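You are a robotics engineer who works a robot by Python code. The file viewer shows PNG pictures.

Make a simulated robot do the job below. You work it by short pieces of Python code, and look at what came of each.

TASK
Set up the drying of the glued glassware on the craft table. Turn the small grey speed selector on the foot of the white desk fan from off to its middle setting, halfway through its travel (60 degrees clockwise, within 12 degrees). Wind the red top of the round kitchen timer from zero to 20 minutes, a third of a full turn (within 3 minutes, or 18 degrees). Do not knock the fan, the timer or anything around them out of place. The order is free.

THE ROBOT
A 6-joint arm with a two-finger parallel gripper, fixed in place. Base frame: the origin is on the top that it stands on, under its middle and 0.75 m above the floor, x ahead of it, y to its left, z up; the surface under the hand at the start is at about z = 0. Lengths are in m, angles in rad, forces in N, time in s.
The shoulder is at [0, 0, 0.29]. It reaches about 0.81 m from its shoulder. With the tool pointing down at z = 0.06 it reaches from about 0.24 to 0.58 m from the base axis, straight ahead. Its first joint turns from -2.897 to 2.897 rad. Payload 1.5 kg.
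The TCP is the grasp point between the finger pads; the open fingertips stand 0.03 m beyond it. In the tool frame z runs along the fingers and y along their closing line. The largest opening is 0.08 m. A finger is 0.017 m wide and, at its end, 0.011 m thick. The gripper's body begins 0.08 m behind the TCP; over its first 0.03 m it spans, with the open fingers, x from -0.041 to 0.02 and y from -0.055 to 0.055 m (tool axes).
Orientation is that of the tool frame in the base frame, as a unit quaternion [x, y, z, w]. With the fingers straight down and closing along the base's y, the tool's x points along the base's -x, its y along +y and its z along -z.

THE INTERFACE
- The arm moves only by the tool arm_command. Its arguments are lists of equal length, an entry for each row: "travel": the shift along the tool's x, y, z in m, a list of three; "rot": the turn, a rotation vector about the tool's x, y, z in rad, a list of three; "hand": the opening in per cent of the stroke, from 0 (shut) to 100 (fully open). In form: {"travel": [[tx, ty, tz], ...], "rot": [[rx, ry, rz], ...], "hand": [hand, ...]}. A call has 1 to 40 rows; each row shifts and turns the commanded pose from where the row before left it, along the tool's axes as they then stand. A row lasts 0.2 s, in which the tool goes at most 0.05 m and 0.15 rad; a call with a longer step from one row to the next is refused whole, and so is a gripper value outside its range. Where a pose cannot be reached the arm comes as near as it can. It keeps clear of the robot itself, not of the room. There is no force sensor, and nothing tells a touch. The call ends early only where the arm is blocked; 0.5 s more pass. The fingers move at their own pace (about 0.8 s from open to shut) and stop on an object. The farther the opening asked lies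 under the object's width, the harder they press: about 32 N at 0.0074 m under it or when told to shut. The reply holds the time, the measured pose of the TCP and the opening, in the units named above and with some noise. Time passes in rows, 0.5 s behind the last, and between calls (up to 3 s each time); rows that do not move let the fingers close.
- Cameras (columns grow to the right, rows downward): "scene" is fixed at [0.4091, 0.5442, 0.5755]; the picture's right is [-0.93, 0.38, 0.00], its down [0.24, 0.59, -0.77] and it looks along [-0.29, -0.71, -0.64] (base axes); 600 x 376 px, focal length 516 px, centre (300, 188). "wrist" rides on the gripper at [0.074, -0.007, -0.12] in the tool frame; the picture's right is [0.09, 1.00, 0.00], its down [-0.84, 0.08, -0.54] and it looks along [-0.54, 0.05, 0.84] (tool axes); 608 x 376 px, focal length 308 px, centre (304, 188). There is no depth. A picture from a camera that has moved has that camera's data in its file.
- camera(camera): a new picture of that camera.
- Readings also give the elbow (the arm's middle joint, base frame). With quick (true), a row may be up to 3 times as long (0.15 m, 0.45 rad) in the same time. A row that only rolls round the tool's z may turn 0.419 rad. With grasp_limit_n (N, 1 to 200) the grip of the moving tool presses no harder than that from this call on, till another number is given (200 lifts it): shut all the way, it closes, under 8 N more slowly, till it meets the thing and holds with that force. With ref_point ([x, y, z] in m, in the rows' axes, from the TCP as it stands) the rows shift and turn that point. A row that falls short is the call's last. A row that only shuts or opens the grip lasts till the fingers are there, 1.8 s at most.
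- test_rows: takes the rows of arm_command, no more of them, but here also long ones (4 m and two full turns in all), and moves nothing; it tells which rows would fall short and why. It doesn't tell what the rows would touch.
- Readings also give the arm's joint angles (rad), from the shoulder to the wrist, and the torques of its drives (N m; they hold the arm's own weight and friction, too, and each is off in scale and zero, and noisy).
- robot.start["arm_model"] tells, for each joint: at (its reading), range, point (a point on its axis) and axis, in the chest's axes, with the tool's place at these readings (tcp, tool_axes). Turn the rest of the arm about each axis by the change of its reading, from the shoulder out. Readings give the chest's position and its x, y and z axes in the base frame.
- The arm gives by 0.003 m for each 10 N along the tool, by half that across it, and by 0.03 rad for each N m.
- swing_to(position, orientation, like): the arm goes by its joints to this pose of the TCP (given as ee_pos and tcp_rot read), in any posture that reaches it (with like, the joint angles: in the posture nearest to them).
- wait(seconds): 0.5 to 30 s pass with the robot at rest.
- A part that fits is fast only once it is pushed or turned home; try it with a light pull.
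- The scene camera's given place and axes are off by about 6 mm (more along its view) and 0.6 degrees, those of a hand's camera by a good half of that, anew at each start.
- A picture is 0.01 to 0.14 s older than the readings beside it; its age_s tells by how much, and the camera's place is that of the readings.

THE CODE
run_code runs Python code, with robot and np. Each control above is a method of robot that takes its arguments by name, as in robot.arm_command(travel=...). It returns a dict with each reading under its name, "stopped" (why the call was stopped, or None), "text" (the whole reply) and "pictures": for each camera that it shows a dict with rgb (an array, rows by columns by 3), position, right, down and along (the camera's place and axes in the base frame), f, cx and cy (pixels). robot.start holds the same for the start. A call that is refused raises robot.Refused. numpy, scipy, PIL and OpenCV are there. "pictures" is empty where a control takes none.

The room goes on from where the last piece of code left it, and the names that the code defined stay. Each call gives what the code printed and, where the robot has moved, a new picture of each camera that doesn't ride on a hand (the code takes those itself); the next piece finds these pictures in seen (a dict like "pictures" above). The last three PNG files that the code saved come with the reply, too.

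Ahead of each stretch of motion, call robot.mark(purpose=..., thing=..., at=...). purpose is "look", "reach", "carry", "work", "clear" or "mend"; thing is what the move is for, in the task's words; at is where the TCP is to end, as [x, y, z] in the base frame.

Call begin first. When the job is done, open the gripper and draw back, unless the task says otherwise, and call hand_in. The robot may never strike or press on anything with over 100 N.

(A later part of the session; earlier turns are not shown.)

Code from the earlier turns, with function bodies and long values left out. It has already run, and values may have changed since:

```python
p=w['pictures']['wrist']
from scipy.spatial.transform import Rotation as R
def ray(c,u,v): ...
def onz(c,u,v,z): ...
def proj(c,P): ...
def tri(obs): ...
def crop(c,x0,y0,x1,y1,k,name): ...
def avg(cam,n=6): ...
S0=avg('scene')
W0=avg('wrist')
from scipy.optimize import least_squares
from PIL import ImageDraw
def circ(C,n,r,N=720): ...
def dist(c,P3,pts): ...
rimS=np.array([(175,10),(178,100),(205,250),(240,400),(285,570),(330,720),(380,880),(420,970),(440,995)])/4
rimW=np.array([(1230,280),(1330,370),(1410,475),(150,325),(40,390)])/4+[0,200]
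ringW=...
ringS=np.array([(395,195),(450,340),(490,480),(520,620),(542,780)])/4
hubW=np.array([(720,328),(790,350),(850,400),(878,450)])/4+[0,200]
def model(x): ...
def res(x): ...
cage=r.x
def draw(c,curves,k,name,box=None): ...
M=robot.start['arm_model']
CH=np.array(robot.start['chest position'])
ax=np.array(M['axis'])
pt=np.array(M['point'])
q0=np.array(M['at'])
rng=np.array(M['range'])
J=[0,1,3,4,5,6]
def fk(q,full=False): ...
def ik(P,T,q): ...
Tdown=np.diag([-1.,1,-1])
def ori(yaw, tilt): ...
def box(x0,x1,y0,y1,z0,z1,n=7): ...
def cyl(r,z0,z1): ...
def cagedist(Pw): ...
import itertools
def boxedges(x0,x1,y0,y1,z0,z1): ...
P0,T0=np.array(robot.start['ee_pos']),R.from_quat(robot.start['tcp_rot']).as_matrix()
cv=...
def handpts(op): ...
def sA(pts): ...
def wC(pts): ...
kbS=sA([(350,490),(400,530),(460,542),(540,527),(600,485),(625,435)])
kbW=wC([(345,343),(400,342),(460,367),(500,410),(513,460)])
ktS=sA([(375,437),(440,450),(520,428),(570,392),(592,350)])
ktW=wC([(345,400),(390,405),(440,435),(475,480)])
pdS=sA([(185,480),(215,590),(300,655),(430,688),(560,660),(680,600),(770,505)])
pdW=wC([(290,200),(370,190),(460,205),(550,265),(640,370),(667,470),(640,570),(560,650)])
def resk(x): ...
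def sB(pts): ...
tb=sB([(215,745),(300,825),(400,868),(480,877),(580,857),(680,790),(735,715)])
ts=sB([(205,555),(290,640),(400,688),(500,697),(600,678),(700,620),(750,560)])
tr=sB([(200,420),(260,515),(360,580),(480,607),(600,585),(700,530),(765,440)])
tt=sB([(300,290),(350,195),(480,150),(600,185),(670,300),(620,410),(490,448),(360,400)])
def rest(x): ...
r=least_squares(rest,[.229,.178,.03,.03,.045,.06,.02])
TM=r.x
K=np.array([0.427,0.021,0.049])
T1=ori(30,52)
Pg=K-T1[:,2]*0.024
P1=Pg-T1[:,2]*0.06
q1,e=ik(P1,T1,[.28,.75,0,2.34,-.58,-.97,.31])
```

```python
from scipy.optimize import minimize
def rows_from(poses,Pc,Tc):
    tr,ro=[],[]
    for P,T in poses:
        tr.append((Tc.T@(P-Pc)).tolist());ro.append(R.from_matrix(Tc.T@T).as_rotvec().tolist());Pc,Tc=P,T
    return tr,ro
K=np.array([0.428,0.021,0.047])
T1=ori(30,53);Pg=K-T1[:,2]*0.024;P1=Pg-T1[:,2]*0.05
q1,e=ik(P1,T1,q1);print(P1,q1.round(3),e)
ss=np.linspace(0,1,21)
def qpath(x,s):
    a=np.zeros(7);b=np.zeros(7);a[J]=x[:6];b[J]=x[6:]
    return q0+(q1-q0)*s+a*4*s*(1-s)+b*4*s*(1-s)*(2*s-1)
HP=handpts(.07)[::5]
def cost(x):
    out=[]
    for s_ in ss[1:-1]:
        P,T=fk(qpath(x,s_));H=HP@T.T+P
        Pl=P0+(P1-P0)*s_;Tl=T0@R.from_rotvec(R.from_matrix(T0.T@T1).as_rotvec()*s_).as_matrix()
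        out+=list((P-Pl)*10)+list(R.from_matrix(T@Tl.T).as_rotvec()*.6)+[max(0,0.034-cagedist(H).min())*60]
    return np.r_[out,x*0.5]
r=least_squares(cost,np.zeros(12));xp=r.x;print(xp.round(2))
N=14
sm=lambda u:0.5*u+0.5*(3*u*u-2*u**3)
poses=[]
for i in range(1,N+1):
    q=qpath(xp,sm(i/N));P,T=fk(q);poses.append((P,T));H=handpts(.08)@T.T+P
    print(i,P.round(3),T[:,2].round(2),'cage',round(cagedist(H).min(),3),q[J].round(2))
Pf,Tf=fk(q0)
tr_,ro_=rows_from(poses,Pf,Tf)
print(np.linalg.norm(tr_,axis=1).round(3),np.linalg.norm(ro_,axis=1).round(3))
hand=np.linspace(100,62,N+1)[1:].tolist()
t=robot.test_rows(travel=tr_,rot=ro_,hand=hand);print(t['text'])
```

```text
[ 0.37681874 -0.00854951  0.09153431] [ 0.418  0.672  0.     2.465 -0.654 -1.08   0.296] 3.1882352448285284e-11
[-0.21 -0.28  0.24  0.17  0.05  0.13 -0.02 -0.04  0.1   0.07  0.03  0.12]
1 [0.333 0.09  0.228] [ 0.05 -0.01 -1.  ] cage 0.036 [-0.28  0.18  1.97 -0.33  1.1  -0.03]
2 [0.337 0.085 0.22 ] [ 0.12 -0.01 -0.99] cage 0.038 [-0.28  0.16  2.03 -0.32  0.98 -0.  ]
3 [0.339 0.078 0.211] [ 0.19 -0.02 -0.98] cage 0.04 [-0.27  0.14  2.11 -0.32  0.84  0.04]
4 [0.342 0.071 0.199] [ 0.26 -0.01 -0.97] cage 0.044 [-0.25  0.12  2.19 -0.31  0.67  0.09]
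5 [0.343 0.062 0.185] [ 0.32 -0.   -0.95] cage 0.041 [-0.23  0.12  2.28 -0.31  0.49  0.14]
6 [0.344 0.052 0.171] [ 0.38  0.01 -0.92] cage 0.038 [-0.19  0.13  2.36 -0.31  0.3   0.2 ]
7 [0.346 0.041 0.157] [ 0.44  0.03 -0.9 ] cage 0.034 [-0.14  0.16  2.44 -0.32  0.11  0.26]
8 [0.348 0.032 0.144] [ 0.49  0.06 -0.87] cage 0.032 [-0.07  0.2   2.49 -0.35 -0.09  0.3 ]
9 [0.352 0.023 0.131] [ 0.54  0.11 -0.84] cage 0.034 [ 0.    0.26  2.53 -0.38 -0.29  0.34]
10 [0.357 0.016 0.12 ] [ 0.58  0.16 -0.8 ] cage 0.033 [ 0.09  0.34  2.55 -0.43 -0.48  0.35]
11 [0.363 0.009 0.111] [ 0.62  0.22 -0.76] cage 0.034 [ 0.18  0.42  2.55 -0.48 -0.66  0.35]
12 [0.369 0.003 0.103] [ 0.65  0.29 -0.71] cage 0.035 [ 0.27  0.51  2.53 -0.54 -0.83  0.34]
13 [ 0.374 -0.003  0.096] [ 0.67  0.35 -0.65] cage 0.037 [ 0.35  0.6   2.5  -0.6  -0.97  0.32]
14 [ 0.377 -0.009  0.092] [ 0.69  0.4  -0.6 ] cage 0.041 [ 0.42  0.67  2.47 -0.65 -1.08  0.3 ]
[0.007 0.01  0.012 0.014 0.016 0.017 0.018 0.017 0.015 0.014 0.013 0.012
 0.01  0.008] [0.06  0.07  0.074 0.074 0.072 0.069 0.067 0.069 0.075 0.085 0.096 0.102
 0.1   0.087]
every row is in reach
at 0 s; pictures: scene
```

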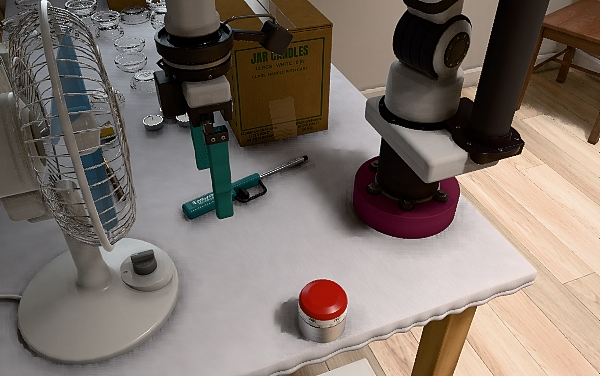

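```python
bx=[onz(S0,728/3,437/3,0),onz(S0,985/3,388/3,0)];print(bx)
assert max(b[1] for b in bx)<-0.18
def state(r): return np.array(r['ee_pos']),R.from_quat(r['tcp_rot']).as_matrix()
def show(r): print(r['stopped'],r['time_s'],r['ee_pos'],r['tcp_rot'],r['opening'],r['joint angles'],r['joint torques'])
robot.mark(purpose='reach',thing='grey speed selector of the fan',at=P1.round(4).tolist())
r=robot.arm_command(travel=tr_,rot=ro_,hand=hand);show(r)
Pc,Tc=P1.copy(),T1.copy()
Pm,Tm=state(r);print(Pm-Pc,R.from_matrix(Tm@Tc.T).as_rotvec())
W1=avg('wrist');S1=avg('scene');R1=r
kn=[circ([.4279,.021,z],[0,0,1],.0146) for z in (.0326,.0492)]+[circ([.4279,.021,.0326],[0,0,1],.0344)]
draw(W1,kn,2,'a.png');draw(S1,kn,4,'b.png',(80,100,380,340))
```

```text
[array([ 0.20516716, -0.25164653,  0.        ]), array([ 0.02895276, -0.24123527,  0.        ])]
None 3.3 [0.3767, -0.0091, 0.09] [-0.232, 0.863, 0.116, 0.433] 0.0501 [0.421, 0.675, 0.0, 2.464, -0.651, -1.087, 0.295] [-0.43, -6.81, -0.23, -1.22, 0.07, -0.72, -0.03]
[-0.00011874 -0.00055049 -0.00153431] [ 0.00183127 -0.00455821  0.00129502]
at 3 s; pictures: scene, a.png, b.png
```

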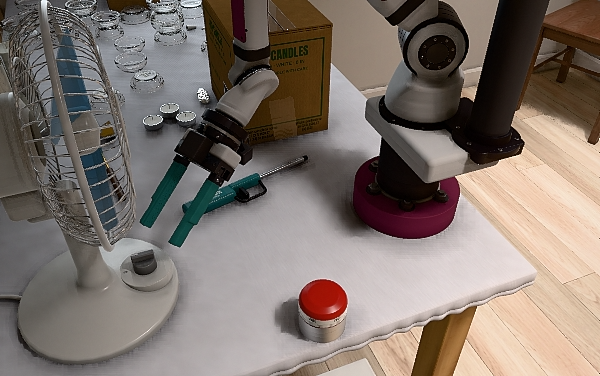

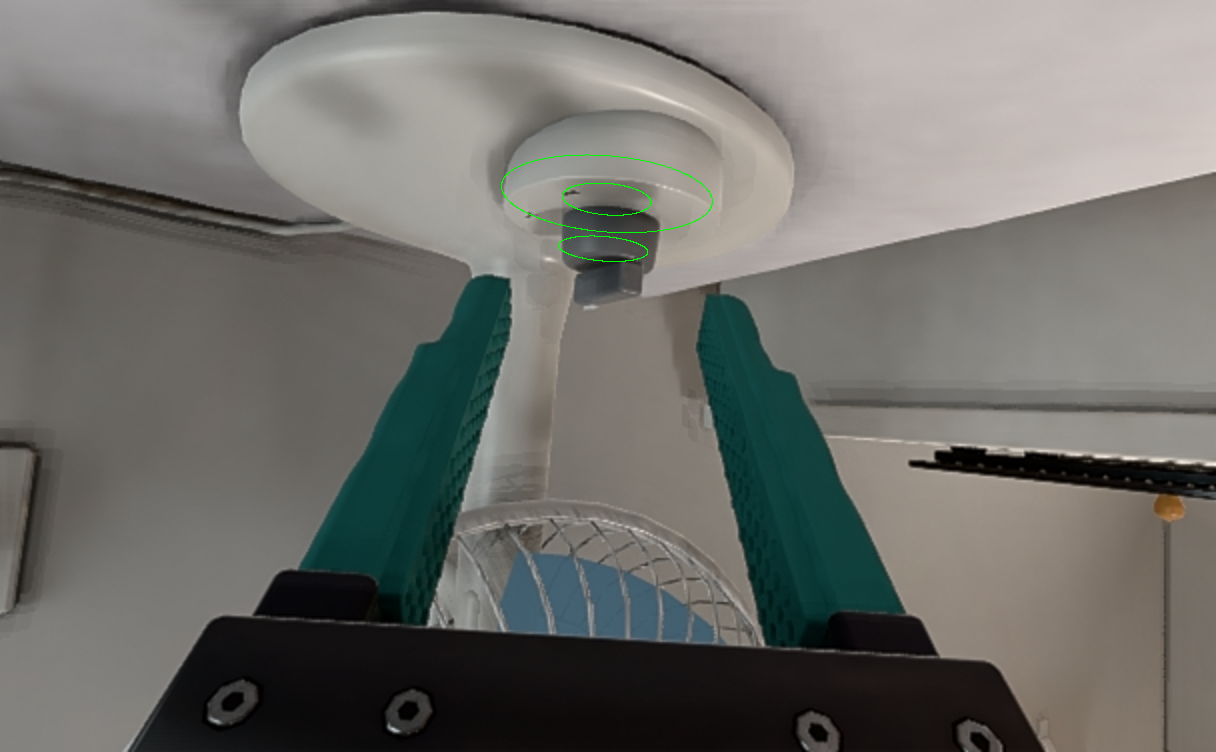

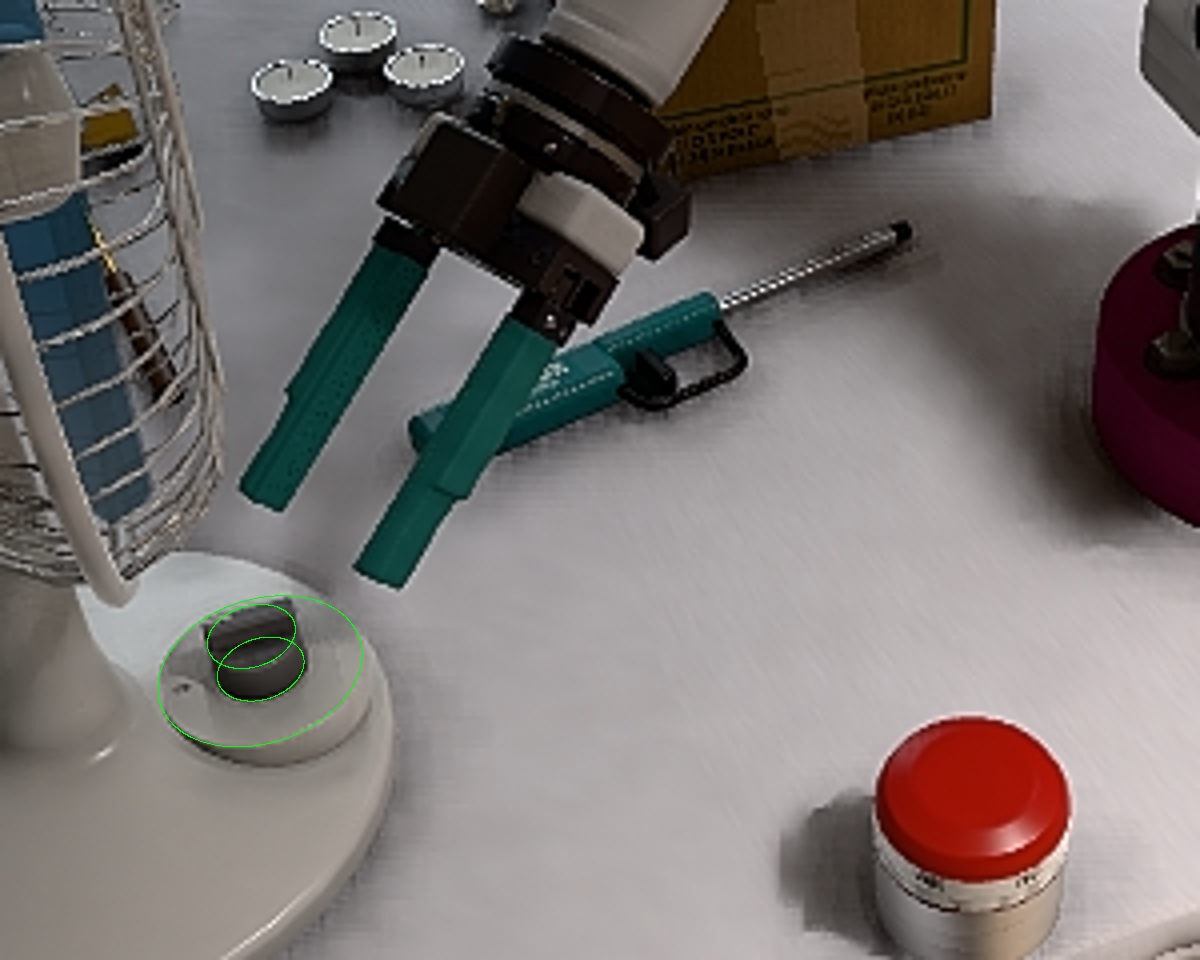

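```python
crop(W1,225,45,385,195,8,'a.png');crop(S1,125,195,205,265,14,'b.png');crop(S0,180,140,250,225,12,'c.png')
print({k:v for k,v in W1.items() if k!='rgb'})
```

```text
{'position': array([ 0.2584, -0.0829,  0.1047]), 'right': array([-0.5451,  0.8352, -0.0727]), 'down': array([0.02  , 0.0996, 0.9948]), 'along': array([ 0.8381,  0.5408, -0.071 ]), 'f': 308.1, 'cx': 304.0, 'cy': 188.0, 'age_s': 0.029}
at 3 s; pictures: a.png, b.png, c.png
```

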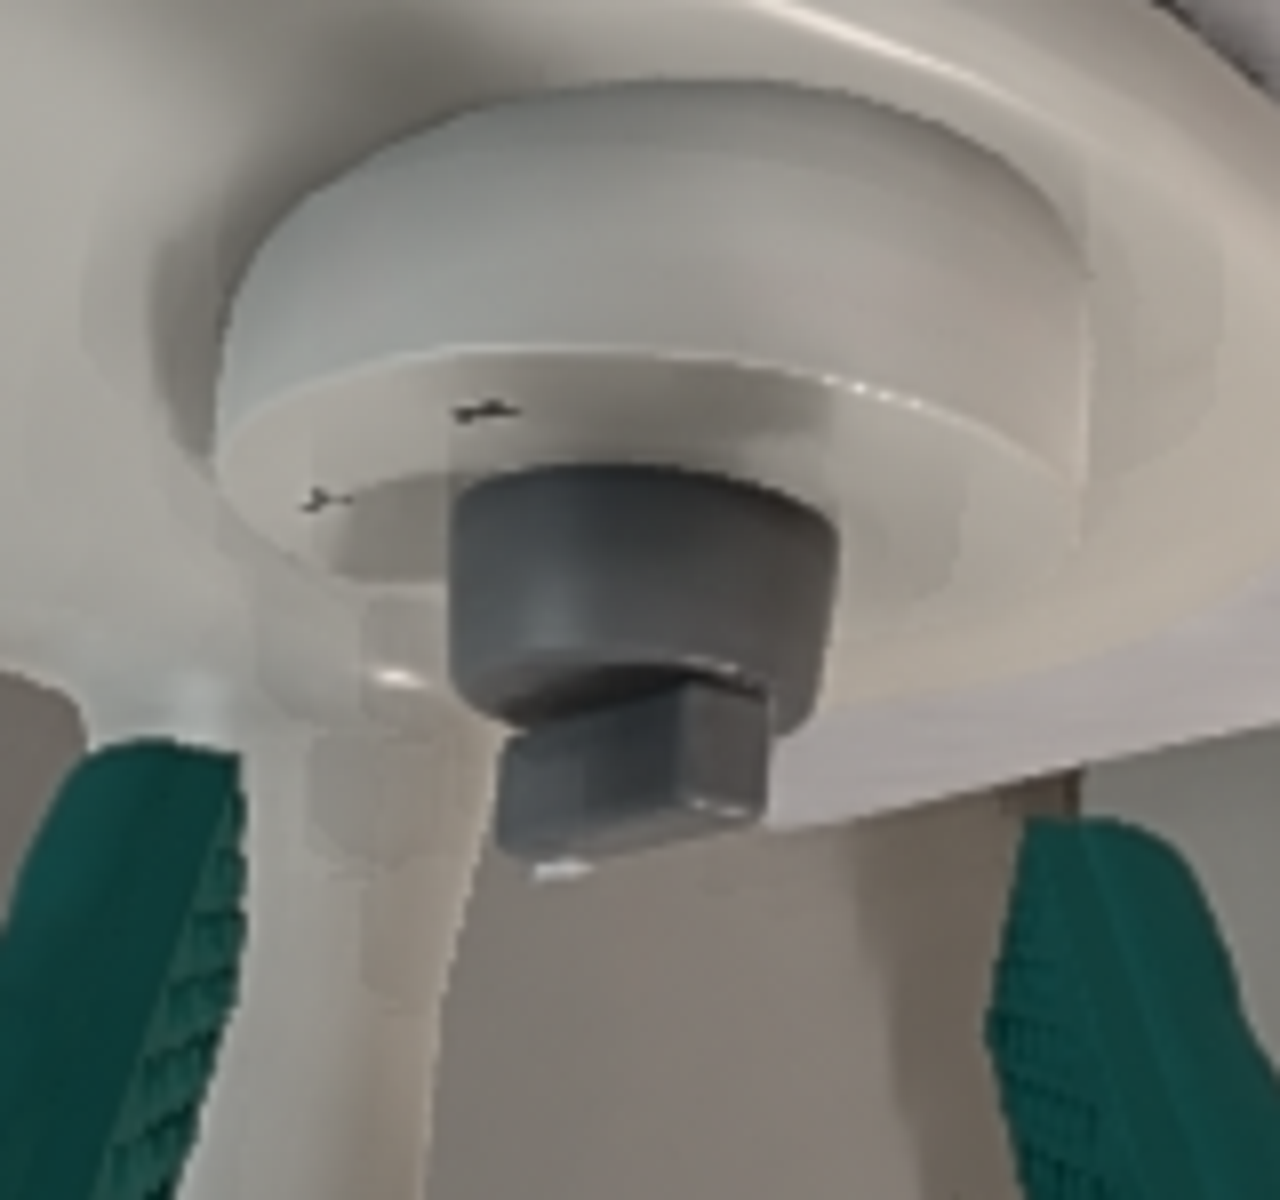

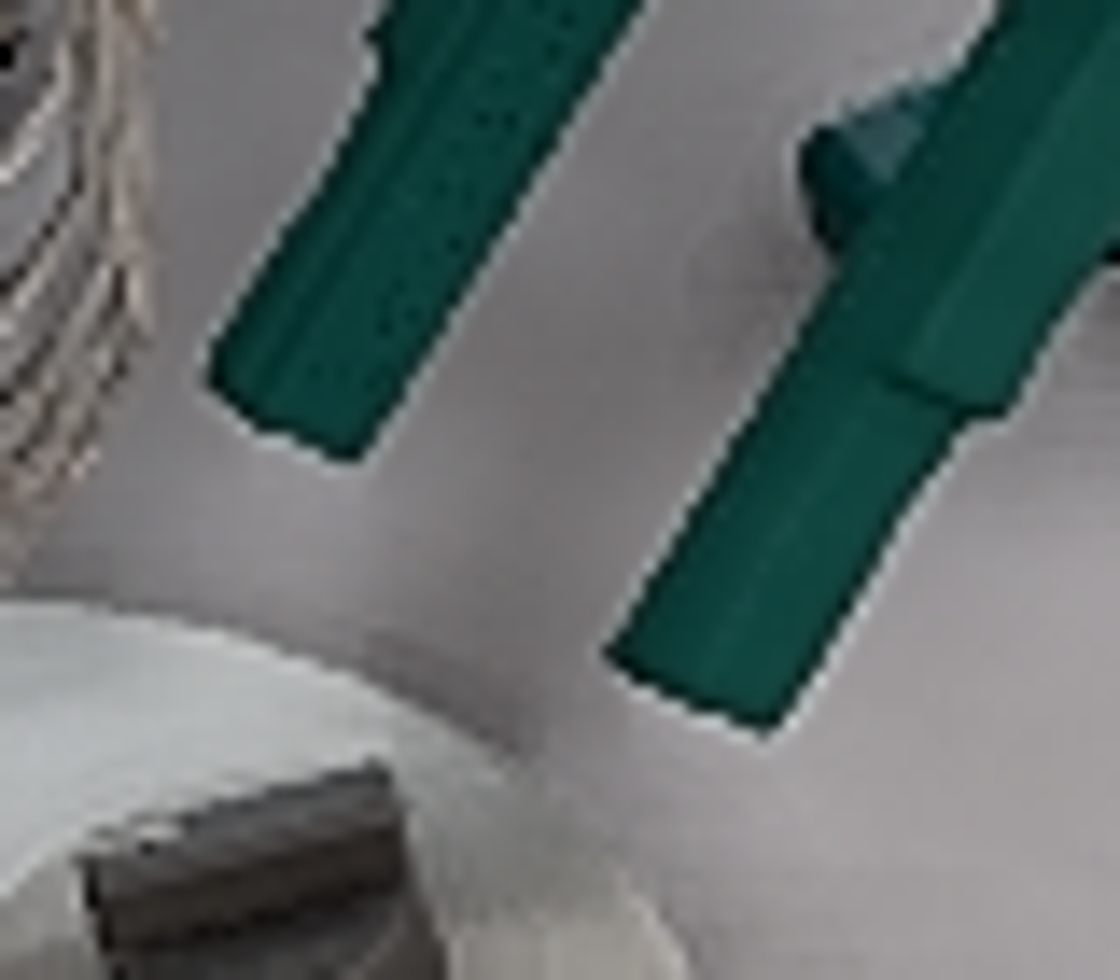

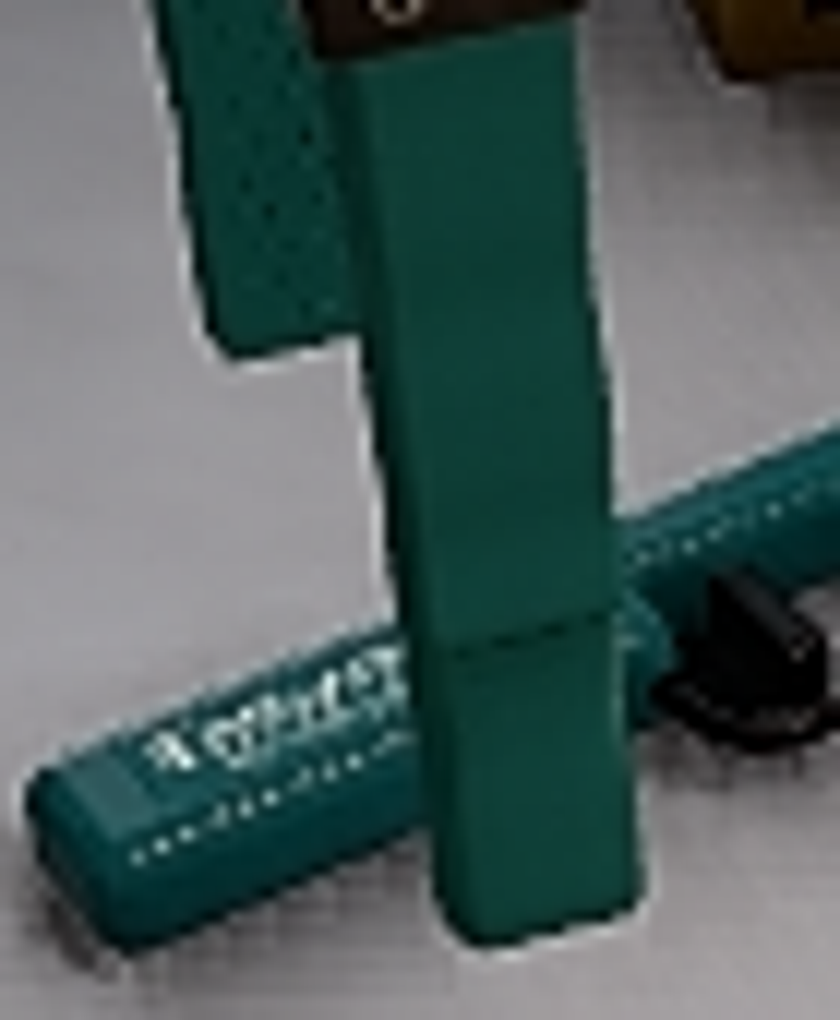

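```python
def adjS(c,x):
    d=dict(c);Rr=R.from_rotvec(x[3:6]).as_matrix();d['position']=np.array(c['position'])+x[:3]
    for k in('right','down','along'): d[k]=Rr@np.array(c[k])
    return d
def adjW(c,x,T):
    return adjS(c,np.r_[T@x[:3],T@x[3:6]])
def toolpose(c):
    # tool pose recovered from camera pose (mean of several readings)
    C=np.c_[c['right'],c['down'],c['along']];T=C@Cw.T;u,_,v=np.linalg.svd(T);T=u@v;return np.array(c['position'])-T@pw,T
Cw=T0.T@np.c_[p['right'],p['down'],p['along']];pw=T0.T@(np.array(p['position'])-P0);print(Cw.round(3),pw.round(4))
PA,TA=toolpose(W0);PB,TB=toolpose(W1);print(PA,PB)
w1=lambda pts:np.array(pts)/8+[225,45]
s1=lambda pts:np.array(pts)/14+[125,195]
kbW1=w1([(458,497),(520,472),(620,463),(720,473),(800,503),(836,535)])
ktW1=w1([(455,680),(500,660),(600,648),(720,665),(810,715),(490,715)])
pdW1=w1([(220,455),(300,392),(450,348),(600,346),(750,363),(860,386),(980,432),(1070,500)])
def resb(x):
    xs,xw,k,f=x[:6],x[6:12],x[12:20],x[20:22];E=x[22:].reshape(-1,3)
    s_=adjS(S0,xs);a=adjW(W0,xw,TA);b=adjW(W1,xw,TB)
    c=lambda z,r:circ([k[0],k[1],z],[0,0,1],r,120)
    out=[dist(s_,c(k[2],k[4]),kbS),dist(a,c(k[2],k[4]),kbW),dist(b,c(k[2],k[4]),kbW1),dist(s_,c(k[3],k[5]),ktS),dist(a,c(k[3],k[5]),ktW),dist(b,c(k[3],k[5]),ktW1),dist(s_,c(k[2],k[6]),pdS),dist(a,c(k[2],k[6]),pdW),dist(b,c(k[2],k[6]),pdW1)]
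    tip=lambda P,T,sx,y:P+T@np.array([sx*f[0],y,f[1]])
    oa,ob=.0803/2,.0501/2
    for cam,P,T,sx,y,uv in [(b,PB,TB,1,-ob,w1((240,755))),(b,PB,TB,-1,-ob,w1((243,960))),(b,PB,TB,1,ob,w1((1025,820))),(b,PB,TB,-1,ob,w1((987,1030))),
        (a,PA,TA,1,-oa,wC((325,238))),(a,PA,TA,-1,-oa,wC((340,490))),(a,PA,TA,1,oa,np.array((693,150))/3+[150,100]),(a,PA,TA,-1,oa,np.array((675,222))/3+[150,100]),
        (s_,PB,TB,1,-ob,s1((360,463))),(s_,PB,TB,-1,-ob,s1((250,425))),(s_,PB,TB,-1,ob,s1((603,655))),(s_,PA,TA,-1,-oa,np.array((228,360))/12+[180,140])]:
        out.append(proj(cam,tip(P,T,sx,y))-uv)
    # white mark centre, near rib end top centre
    out+= [proj(s_,E[0])-sA((358,297)),proj(a,E[0])-wC((345,625)),proj(b,E[0])-w1((562,870)),proj(s_,E[1])-sA((568,245)),proj(a,E[1])-wC((352,445)),proj(b,E[1])-w1((722,808))]
    out+=[xs[:3]/.005*.6,xs[3:]/.007*.6,xw[:3]/.0025*.6,xw[3:]/.004*.6,[(f[0]-.008)/.001*.6,(f[1]-.03)/.0007*.6,k[7]]]
    return np.concatenate(out)
x0=np.r_[np.zeros(12),.428,.021,.039,.054,.0146,.014,.034,0,.008,.03,.438,.021,.064,.414,.021,.064]
rb=least_squares(resb,x0,x_scale=0.001,loss='soft_l1');xb=rb.x
np.set_printoptions(suppress=True,linewidth=160)
print('scene',xb[:6].round(4),'wrist',xb[6:12].round(4));print('knob',xb[12:19].round(4),'finger',xb[20:22].round(4),xb[22:].round(4));print(rb.fun.round(1))
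k=xb[12:20];kn=[circ([k[0],k[1],k[2]],[0,0,1],k[4]),circ([k[0],k[1],k[3]],[0,0,1],k[5]),circ([k[0],k[1],k[2]],[0,0,1],k[6])]
draw(adjW(W1,xb[6:12],TB),kn,6,'a.png',(225,45,385,195));draw(adjS(S1,xb[:6]),kn,10,'b.png',(105,230,185,305));draw(adjW(W0,xb[6:12],TA),kn,7,'c.png',(190,110,290,230))
```

```text
[[ 0.093 -0.836 -0.54 ]
 [ 0.996  0.079  0.048]
 [ 0.003 -0.542  0.84 ]] [ 0.0737 -0.0068 -0.12  ]
[0.3291 0.094  0.2324] [ 0.37629061 -0.00669165  0.09184537]
scene [-0.0012 -0.005  -0.0019 -0.0015 -0.0013 -0.0043] wrist [ 0.0007  0.0012  0.003   0.0021 -0.0006  0.0021]
knob [0.4239 0.0217 0.0389 0.0533 0.0152 0.0142 0.0346] finger [0.0077 0.0292] [0.433  0.0215 0.066  0.4103 0.0218 0.0639]
[ 0.7  0.   0.   0.1  0.2  0.   0.2  0.2  0.2  0.3  0.2  0.3  0.8  0.7  0.6  1.   0.   0.1  0.   0.2  0.1  0.1  0.1  0.1  0.3  0.2  0.3  0.2  0.4  0.1  0.1
  0.2  0.6  0.6  0.3  0.8  0.4  0.4  0.3  0.   0.4  0.6  0.6  0.3  0.2  0.1  0.2  0.7  0.3  1.3  1.   0.5  0.4  0.3  0.6  0.9 -0.2  0.3  0.6 -0.6 -0.  -0.8
 -0.6  0.1  0.2 -0.3 -1.2  0.1 -0.1 -0.2  1.3 -0.1  0.3  0.8  0.3  0.1 -0.2 -0.1  0.1  0.1  0.1  0.2 -0.1 -0.2  0.1  0.2  0.9 -0.8  0.2  0.2  0.1 -0.1 -0.6
 -0.2 -0.1 -0.1 -0.4  0.2  0.3  0.7  0.3 -0.1  0.3 -0.2 -0.7 -0. ]
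at 3 s; pictures: a.png, b.png, c.png
```

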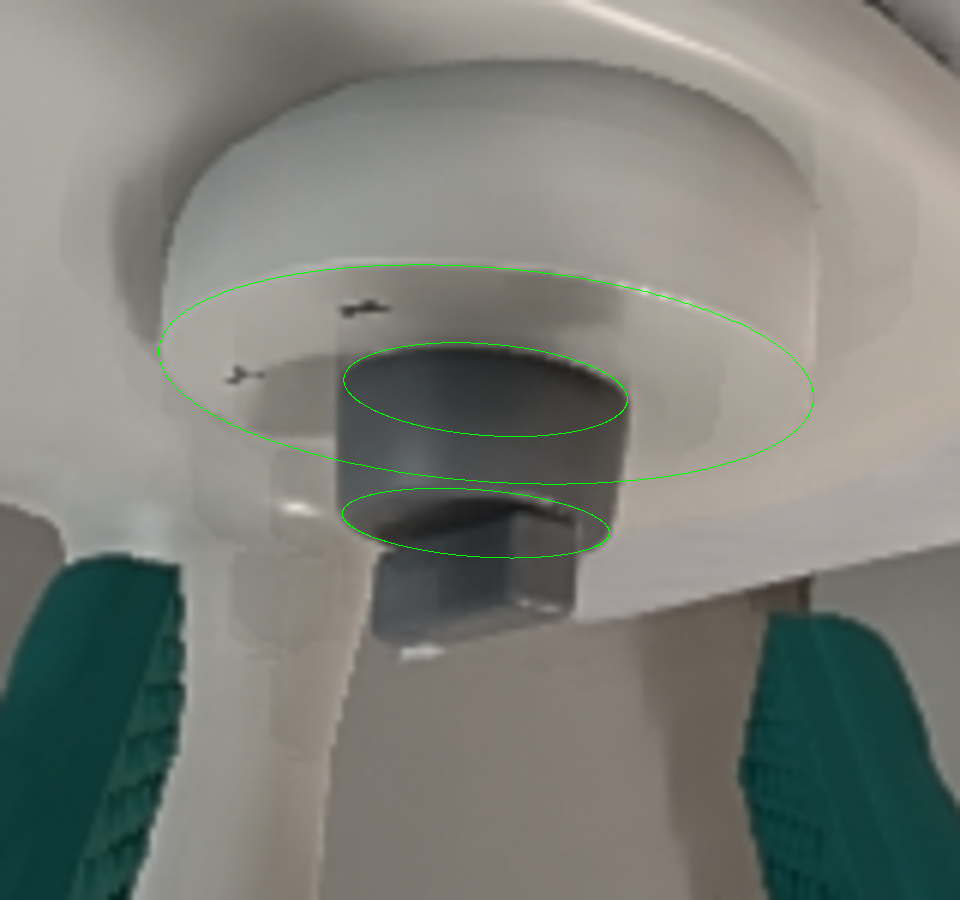

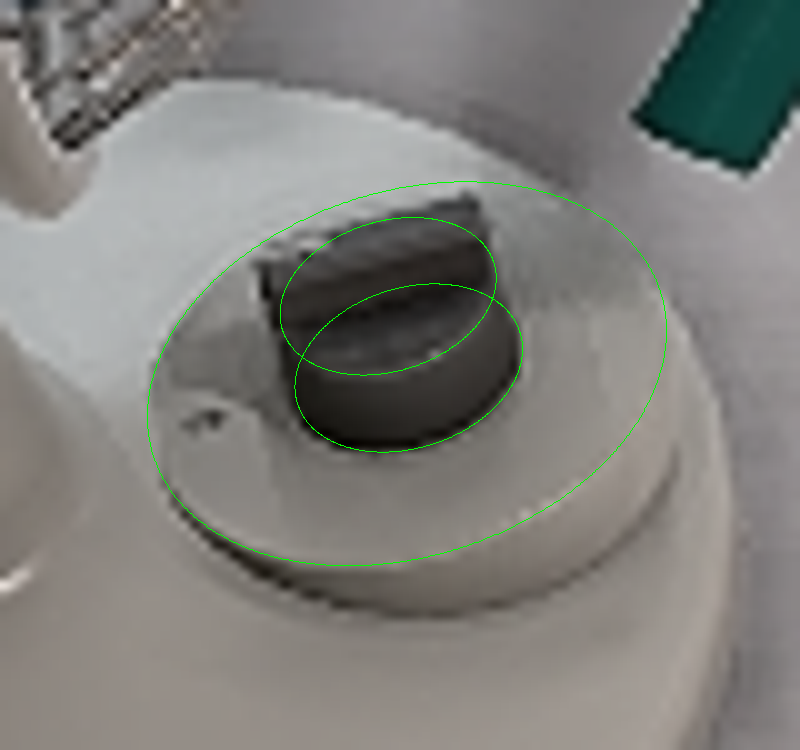

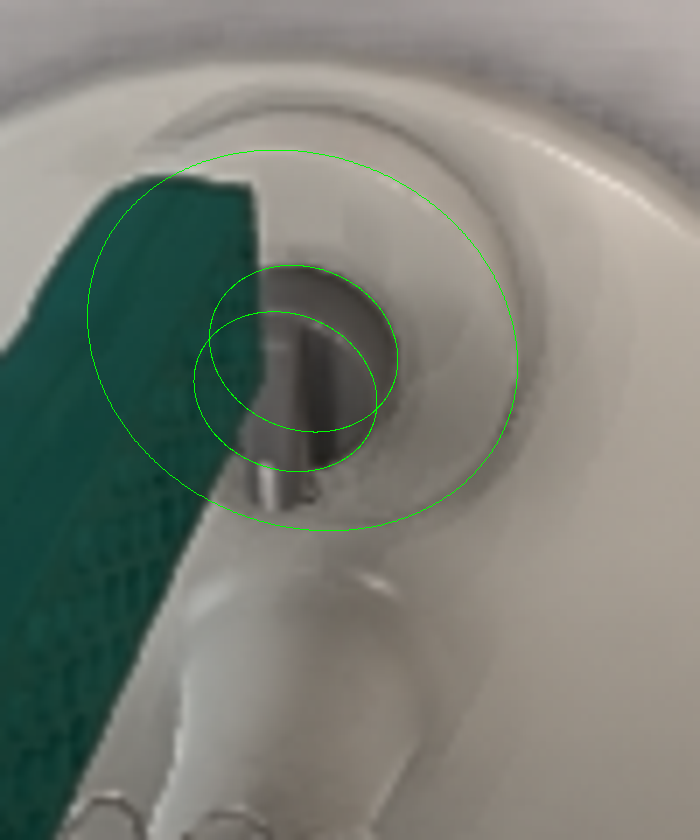

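```python
for i in range(4):
    w=robot.camera(camera='wrist');c=w['pictures']['wrist'];P,T=toolpose(c);print(c['position'],P.round(4),R.from_matrix(T@Tc.T).as_rotvec().round(4))
print({k:v for k,v in w.items() if k!='pictures'})
print(fk(R1['joint angles'])[0],Pc,R1['ee_pos'])
print(Tm.T@(W1['position']-Pm), pw)
print(fk(robot.start['joint angles'])[0],P0)
```

```text
[ 0.2584 -0.0829  0.1047] [ 0.3763 -0.0067  0.0918] [ 0.0043 -0.0011  0.0012]
[ 0.2584 -0.0829  0.1047] [ 0.3763 -0.0067  0.0918] [ 0.0043 -0.0011  0.0012]
[ 0.2584 -0.0829  0.1047] [ 0.3763 -0.0067  0.0918] [ 0.0043 -0.0011  0.0012]
[ 0.2584 -0.0829  0.1047] [ 0.3763 -0.0067  0.0918] [ 0.0043 -0.0011  0.0012]
{'stopped': None, 'text': 'taken', 'taken': ''}
[ 0.3775117  -0.00914383  0.09165927] [ 0.37681874 -0.00854951  0.09153431] [0.3767, -0.0091, 0.09]
[ 0.0715446  -0.00459268 -0.12048941] [ 0.07372651 -0.00684723 -0.11995277]
[0.33023137 0.09370097 0.23334107] [0.3291 0.094  0.2324]
at 3 s; pictures: none, as the robot has not moved
```

```python
def wcam(c,P,T):
    d=dict(c);d['position']=P+T@pw;C=T@Cw;d['right'],d['down'],d['along']=C.T;return d
PA=np.array([0.3296,0.0939,0.2328]);TA=R.from_matrix([T0,Tf]).mean().as_matrix()
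PB=np.array([0.3766,-0.0084,0.0911]);TB=R.from_matrix([Tm,Tc,toolpose(W1)[1],fk(R1['joint angles'])[1]]).mean().as_matrix()
W0=wcam(W0,PA,TA);W1=wcam(W1,PB,TB)
rb=least_squares(resb,xb,x_scale=0.001,loss='soft_l1');xb=rb.x
print('scene',xb[:6].round(4),'wrist',xb[6:12].round(4));print('knob',xb[12:19].round(4),'finger',xb[20:22].round(4),xb[22:].round(4),rb.cost)
k=xb[12:20]
b=adjW(W1,xb[6:12],TB);s_=adjS(S0,xb[:6])
for nm,P in [('m1',onz(b,*w1((325,498)),k[2])),('m2',onz(b,*w1((487,410)),k[2])),('m0',onz(s_,*sA((245,505)),k[2]))]:
    d=P-np.r_[k[:2],0];print(nm,P.round(4),np.degrees(np.arctan2(d[1],d[0])).round(1),np.hypot(*d[:2]).round(4))
# grasp: lower fingertip corner 2.5 mm above the pedestal, 2 mm beyond the axis
tilt=53
def gpose(yaw):
    T=ori(yaw,tilt);f=R.from_euler('z',yaw,degrees=True).apply([1,0,0])
    corner=np.r_[k[:2],k[2]+0.0025]+f*0.0015
    return corner-T@np.array([.0085,0,.03]),T
cage[0]-=0.003;
def cagedist(Pw):
    rad=np.hypot(Pw[:,1]-cage[1],Pw[:,2]-cage[2]-.003)-0.136; dx=np.maximum(0.405-Pw[:,0],Pw[:,0]-0.5)
    return np.where((rad>0)|(dx>0),np.hypot(np.maximum(rad,0),np.maximum(dx,0)),np.maximum(rad,dx))
q=q1.copy()
for yaw in (30,15,0,-15,-30,-33):
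    P,T=gpose(yaw);q,e=ik(P,T,q);H=handpts(.03)@T.T+P
    td=np.hypot(np.maximum(np.hypot(H[:,0]-TM[0],H[:,1]-TM[1])-.032,0),np.maximum(H[:,2]-.07,0)).min()
    print(yaw,P.round(4),cagedist(H).min().round(3),td.round(3),q[J].round(2))
print(Tc.T@(gpose(30)[0]-Pc))
```

```text
scene [-0.0008 -0.0036 -0.0012 -0.0024 -0.0035 -0.0054] wrist [ 0.0007  0.0021  0.0033  0.0065 -0.0001  0.0049]
knob [0.4251 0.0203 0.0376 0.0521 0.0152 0.0143 0.0347] finger [0.0077 0.0296] [0.4343 0.02   0.0649 0.4114 0.0204 0.0627] 10.117751003966381
m1 [ 0.4386 -0.002   0.0376] -58.8 0.026
m2 [ 0.4123 -0.0018  0.0376] -120.1 0.0255
m0 [0.4525 0.0193 0.0376] -1.9 0.0274
30 [0.4101 0.0116 0.065 ] 0.014 0.159 [ 0.3   0.79  2.35 -0.53 -1.08  0.3 ]
15 [0.4084 0.0158 0.065 ] 0.027 0.136 [ 0.13  0.78  2.45 -0.04 -1.19  0.28]
0 [0.4078 0.0203 0.065 ] 0.036 0.11 [-0.09  0.78  2.48  0.42 -1.23  0.35]
-15 [0.4084 0.0247 0.065 ] 0.027 0.06 [-0.3   0.78  2.42  0.85 -1.15  0.36]
-30 [0.4101 0.0289 0.065 ] 0.014 0.023 [-0.44  0.8   2.29  1.28 -1.05  0.23]
-33 [0.4106 0.0297 0.065 ] 0.012 0.021 [-0.46  0.8   2.26  1.37 -1.04  0.19]
[-0.00219359  0.00080299  0.04703013]
at 3 s; pictures: none, as the robot has not moved
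```

```python
k=k.copy();k[0],k[1],k[2]=0.4247,0.0207,0.0382
def line(Pa,Ta,Pb,Tb,N,ease=0.6):
    rv=R.from_matrix(Ta.T@Tb).as_rotvec();out=[]
    for i in range(1,N+1):
        u=i/N;u=(1-ease)*u+ease*(3*u*u-2*u**3);out.append((Pa+(Pb-Pa)*u,Ta@R.from_rotvec(rv*u).as_matrix()))
    return out
def go(poses,hand,**kw):
    global Pc,Tc
    tr,ro=rows_from(poses,Pc,Tc)
    if np.isscalar(hand): hand=[hand]*len(tr)
    r=robot.arm_command(travel=tr,rot=ro,hand=[float(h) for h in hand],**kw);Pc,Tc=poses[-1];show(r)
    Pm,Tm=state(r);print('err',(Pm-Pc).round(4),R.from_matrix(Tm@Tc.T).as_rotvec().round(4));return r
Pg,Tg=gpose(30)
robot.mark(purpose='reach',thing='grey speed selector of the fan',at=Pg.round(4).tolist())
R2=go(line(Pc,Tc,Pg,Tg,5),[60,58,56,55,55])
W2=wcam(avg('wrist'),Pc,Tc);S2=avg('scene')
kn=[circ([k[0],k[1],k[2]],[0,0,1],k[4]),circ([k[0],k[1],.0525],[0,0,1],k[5]),circ([k[0],k[1],k[2]],[0,0,1],k[6])]
draw(adjW(W2,xb[6:12],Tc),kn,6,'a.png',(205,55,405,215));draw(adjS(S2,xb[:6]),kn,8,'b.png',(95,190,215,305))
```

```text
None 5.0 [0.4095, 0.0122, 0.0645] [-0.231, 0.863, 0.117, 0.433] 0.0444 [0.298, 0.792, 0.0, 2.347, -0.532, -1.086, 0.297] [-0.31, -7.72, -0.11, -1.55, -0.03, -0.67, 0.0]
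err [-0.0002  0.0002 -0.001 ] [ 0.0044 -0.0039  0.0004]
at 5 s; pictures: scene, a.png, b.png
```

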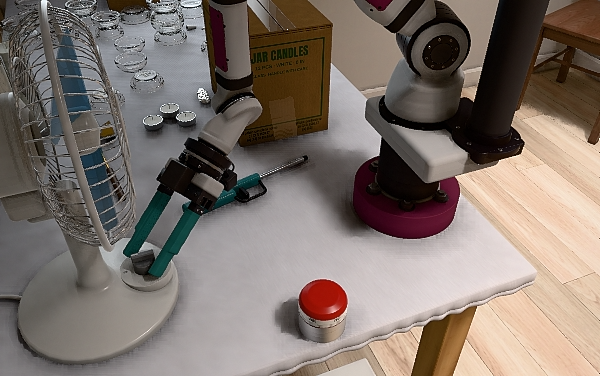

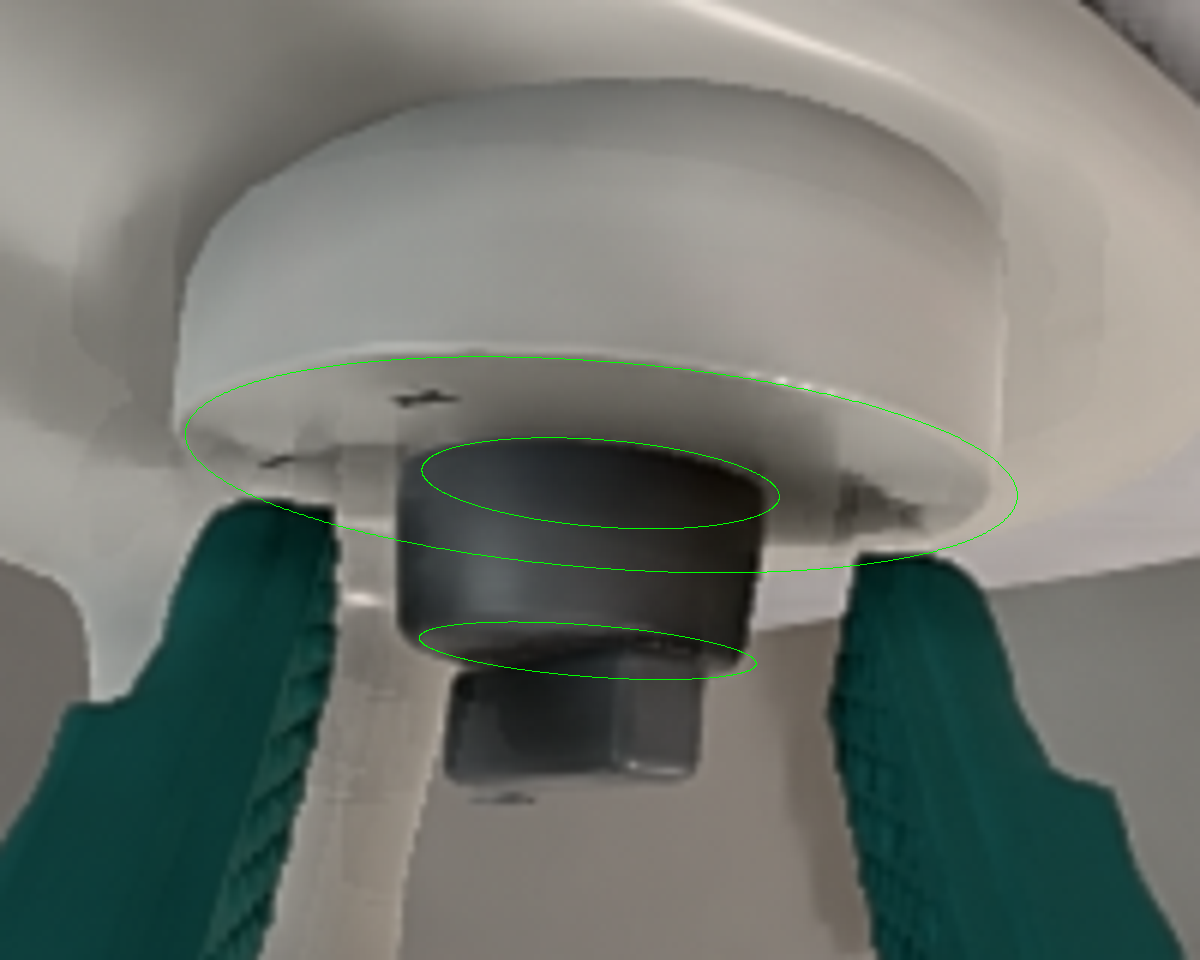

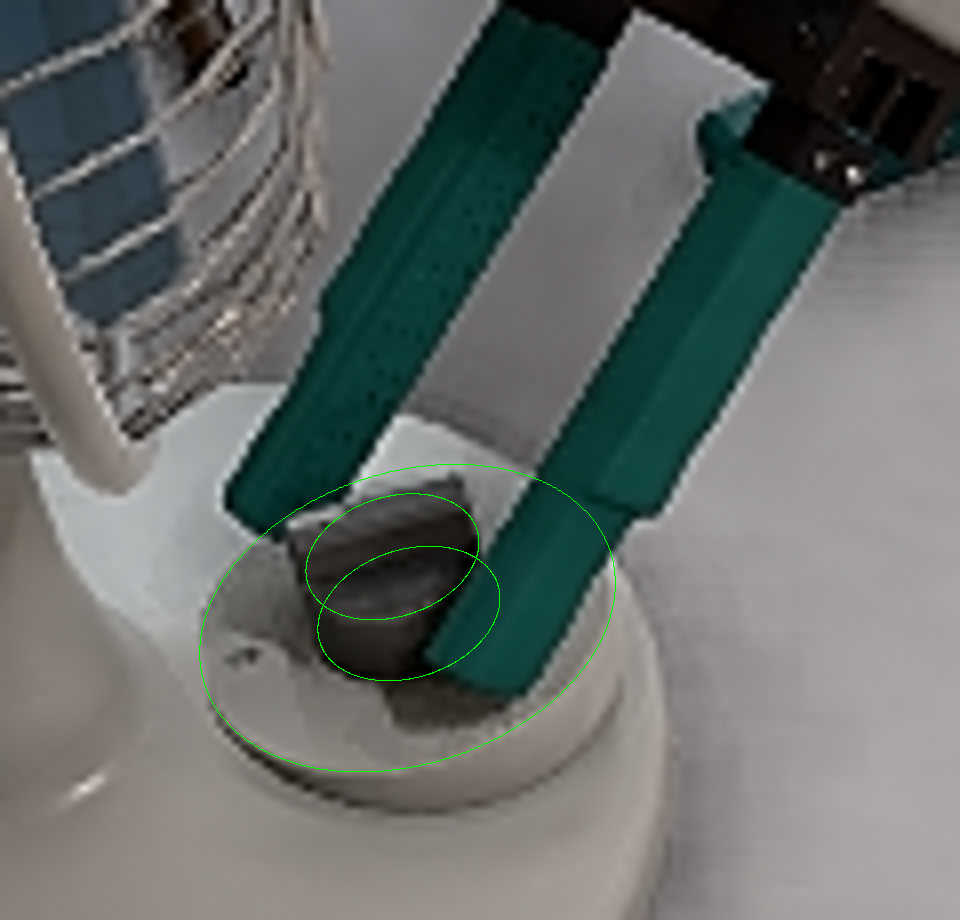

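```python
k[:2]-=Tc[:2,1]*0.001
Pg,Tg=gpose(30)
robot.mark(purpose='reach',thing='grey speed selector of the fan',at=Pg.round(4).tolist())
R3=go([(Pg,Tg),(Pg,Tg)],[48,0],grasp_limit_n=30)
W3=wcam(robot.camera(camera='wrist')['pictures']['wrist'],Pc,Tc)
crop(W3,205,55,405,215,5,'c.png')
assert 0.024<R3['opening']<0.033
N=11;us=[(lambda u:0.5*u+0.5*(3*u*u-2*u**3))(i/N) for i in range(1,N+1)]
poses=[gpose(30-60.5*u) for u in us]
tr,ro=rows_from(poses,Pc,Tc);t=robot.test_rows(travel=tr,rot=ro,hand=[0]*N);print(t['text'])
assert 'every row is in reach' in t['text']
robot.mark(purpose='work',thing='grey speed selector of the fan',at=poses[-1][0].round(4).tolist())
R4=go(poses,0)
W4=wcam(avg('wrist'),Pc,Tc);S4=avg('scene')
kn=[circ([k[0],k[1],k[2]],[0,0,1],k[4]),circ([k[0],k[1],.0525],[0,0,1],k[5]),circ([k[0],k[1],k[2]],[0,0,1],k[6])]
draw(adjW(W4,xb[6:12],Tc),kn,6,'a.png',(205,55,405,215));draw(adjS(S4,xb[:6]),kn,8,'b.png',(95,190,215,305))
```

```text
None 5.7 [0.4113, 0.0119, 0.0652] [-0.232, 0.863, 0.118, 0.433] 0.0307 [0.304, 0.791, 0.0, 2.344, -0.543, -1.082, 0.302] [0.89, -7.5, -0.01, -1.7, 0.47, -0.18, -0.03]
err [ 0.0011  0.0007 -0.0003] [ 0.0053 -0.0036  0.003 ]
every row is in reach
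None 8.3 [0.4087, 0.0276, 0.0643] [0.237, 0.864, -0.119, 0.428] 0.0304 [-0.438, 0.794, 0.0, 2.286, 1.295, -1.038, 0.209] [-1.09, -8.37, -0.17, -2.11, -0.76, -0.7, 0.05]
err [-0.0016 -0.001  -0.0012] [-0.0001  0.0052 -0.0045]
at 14 s; pictures: scene, c.png, a.png, b.png
```

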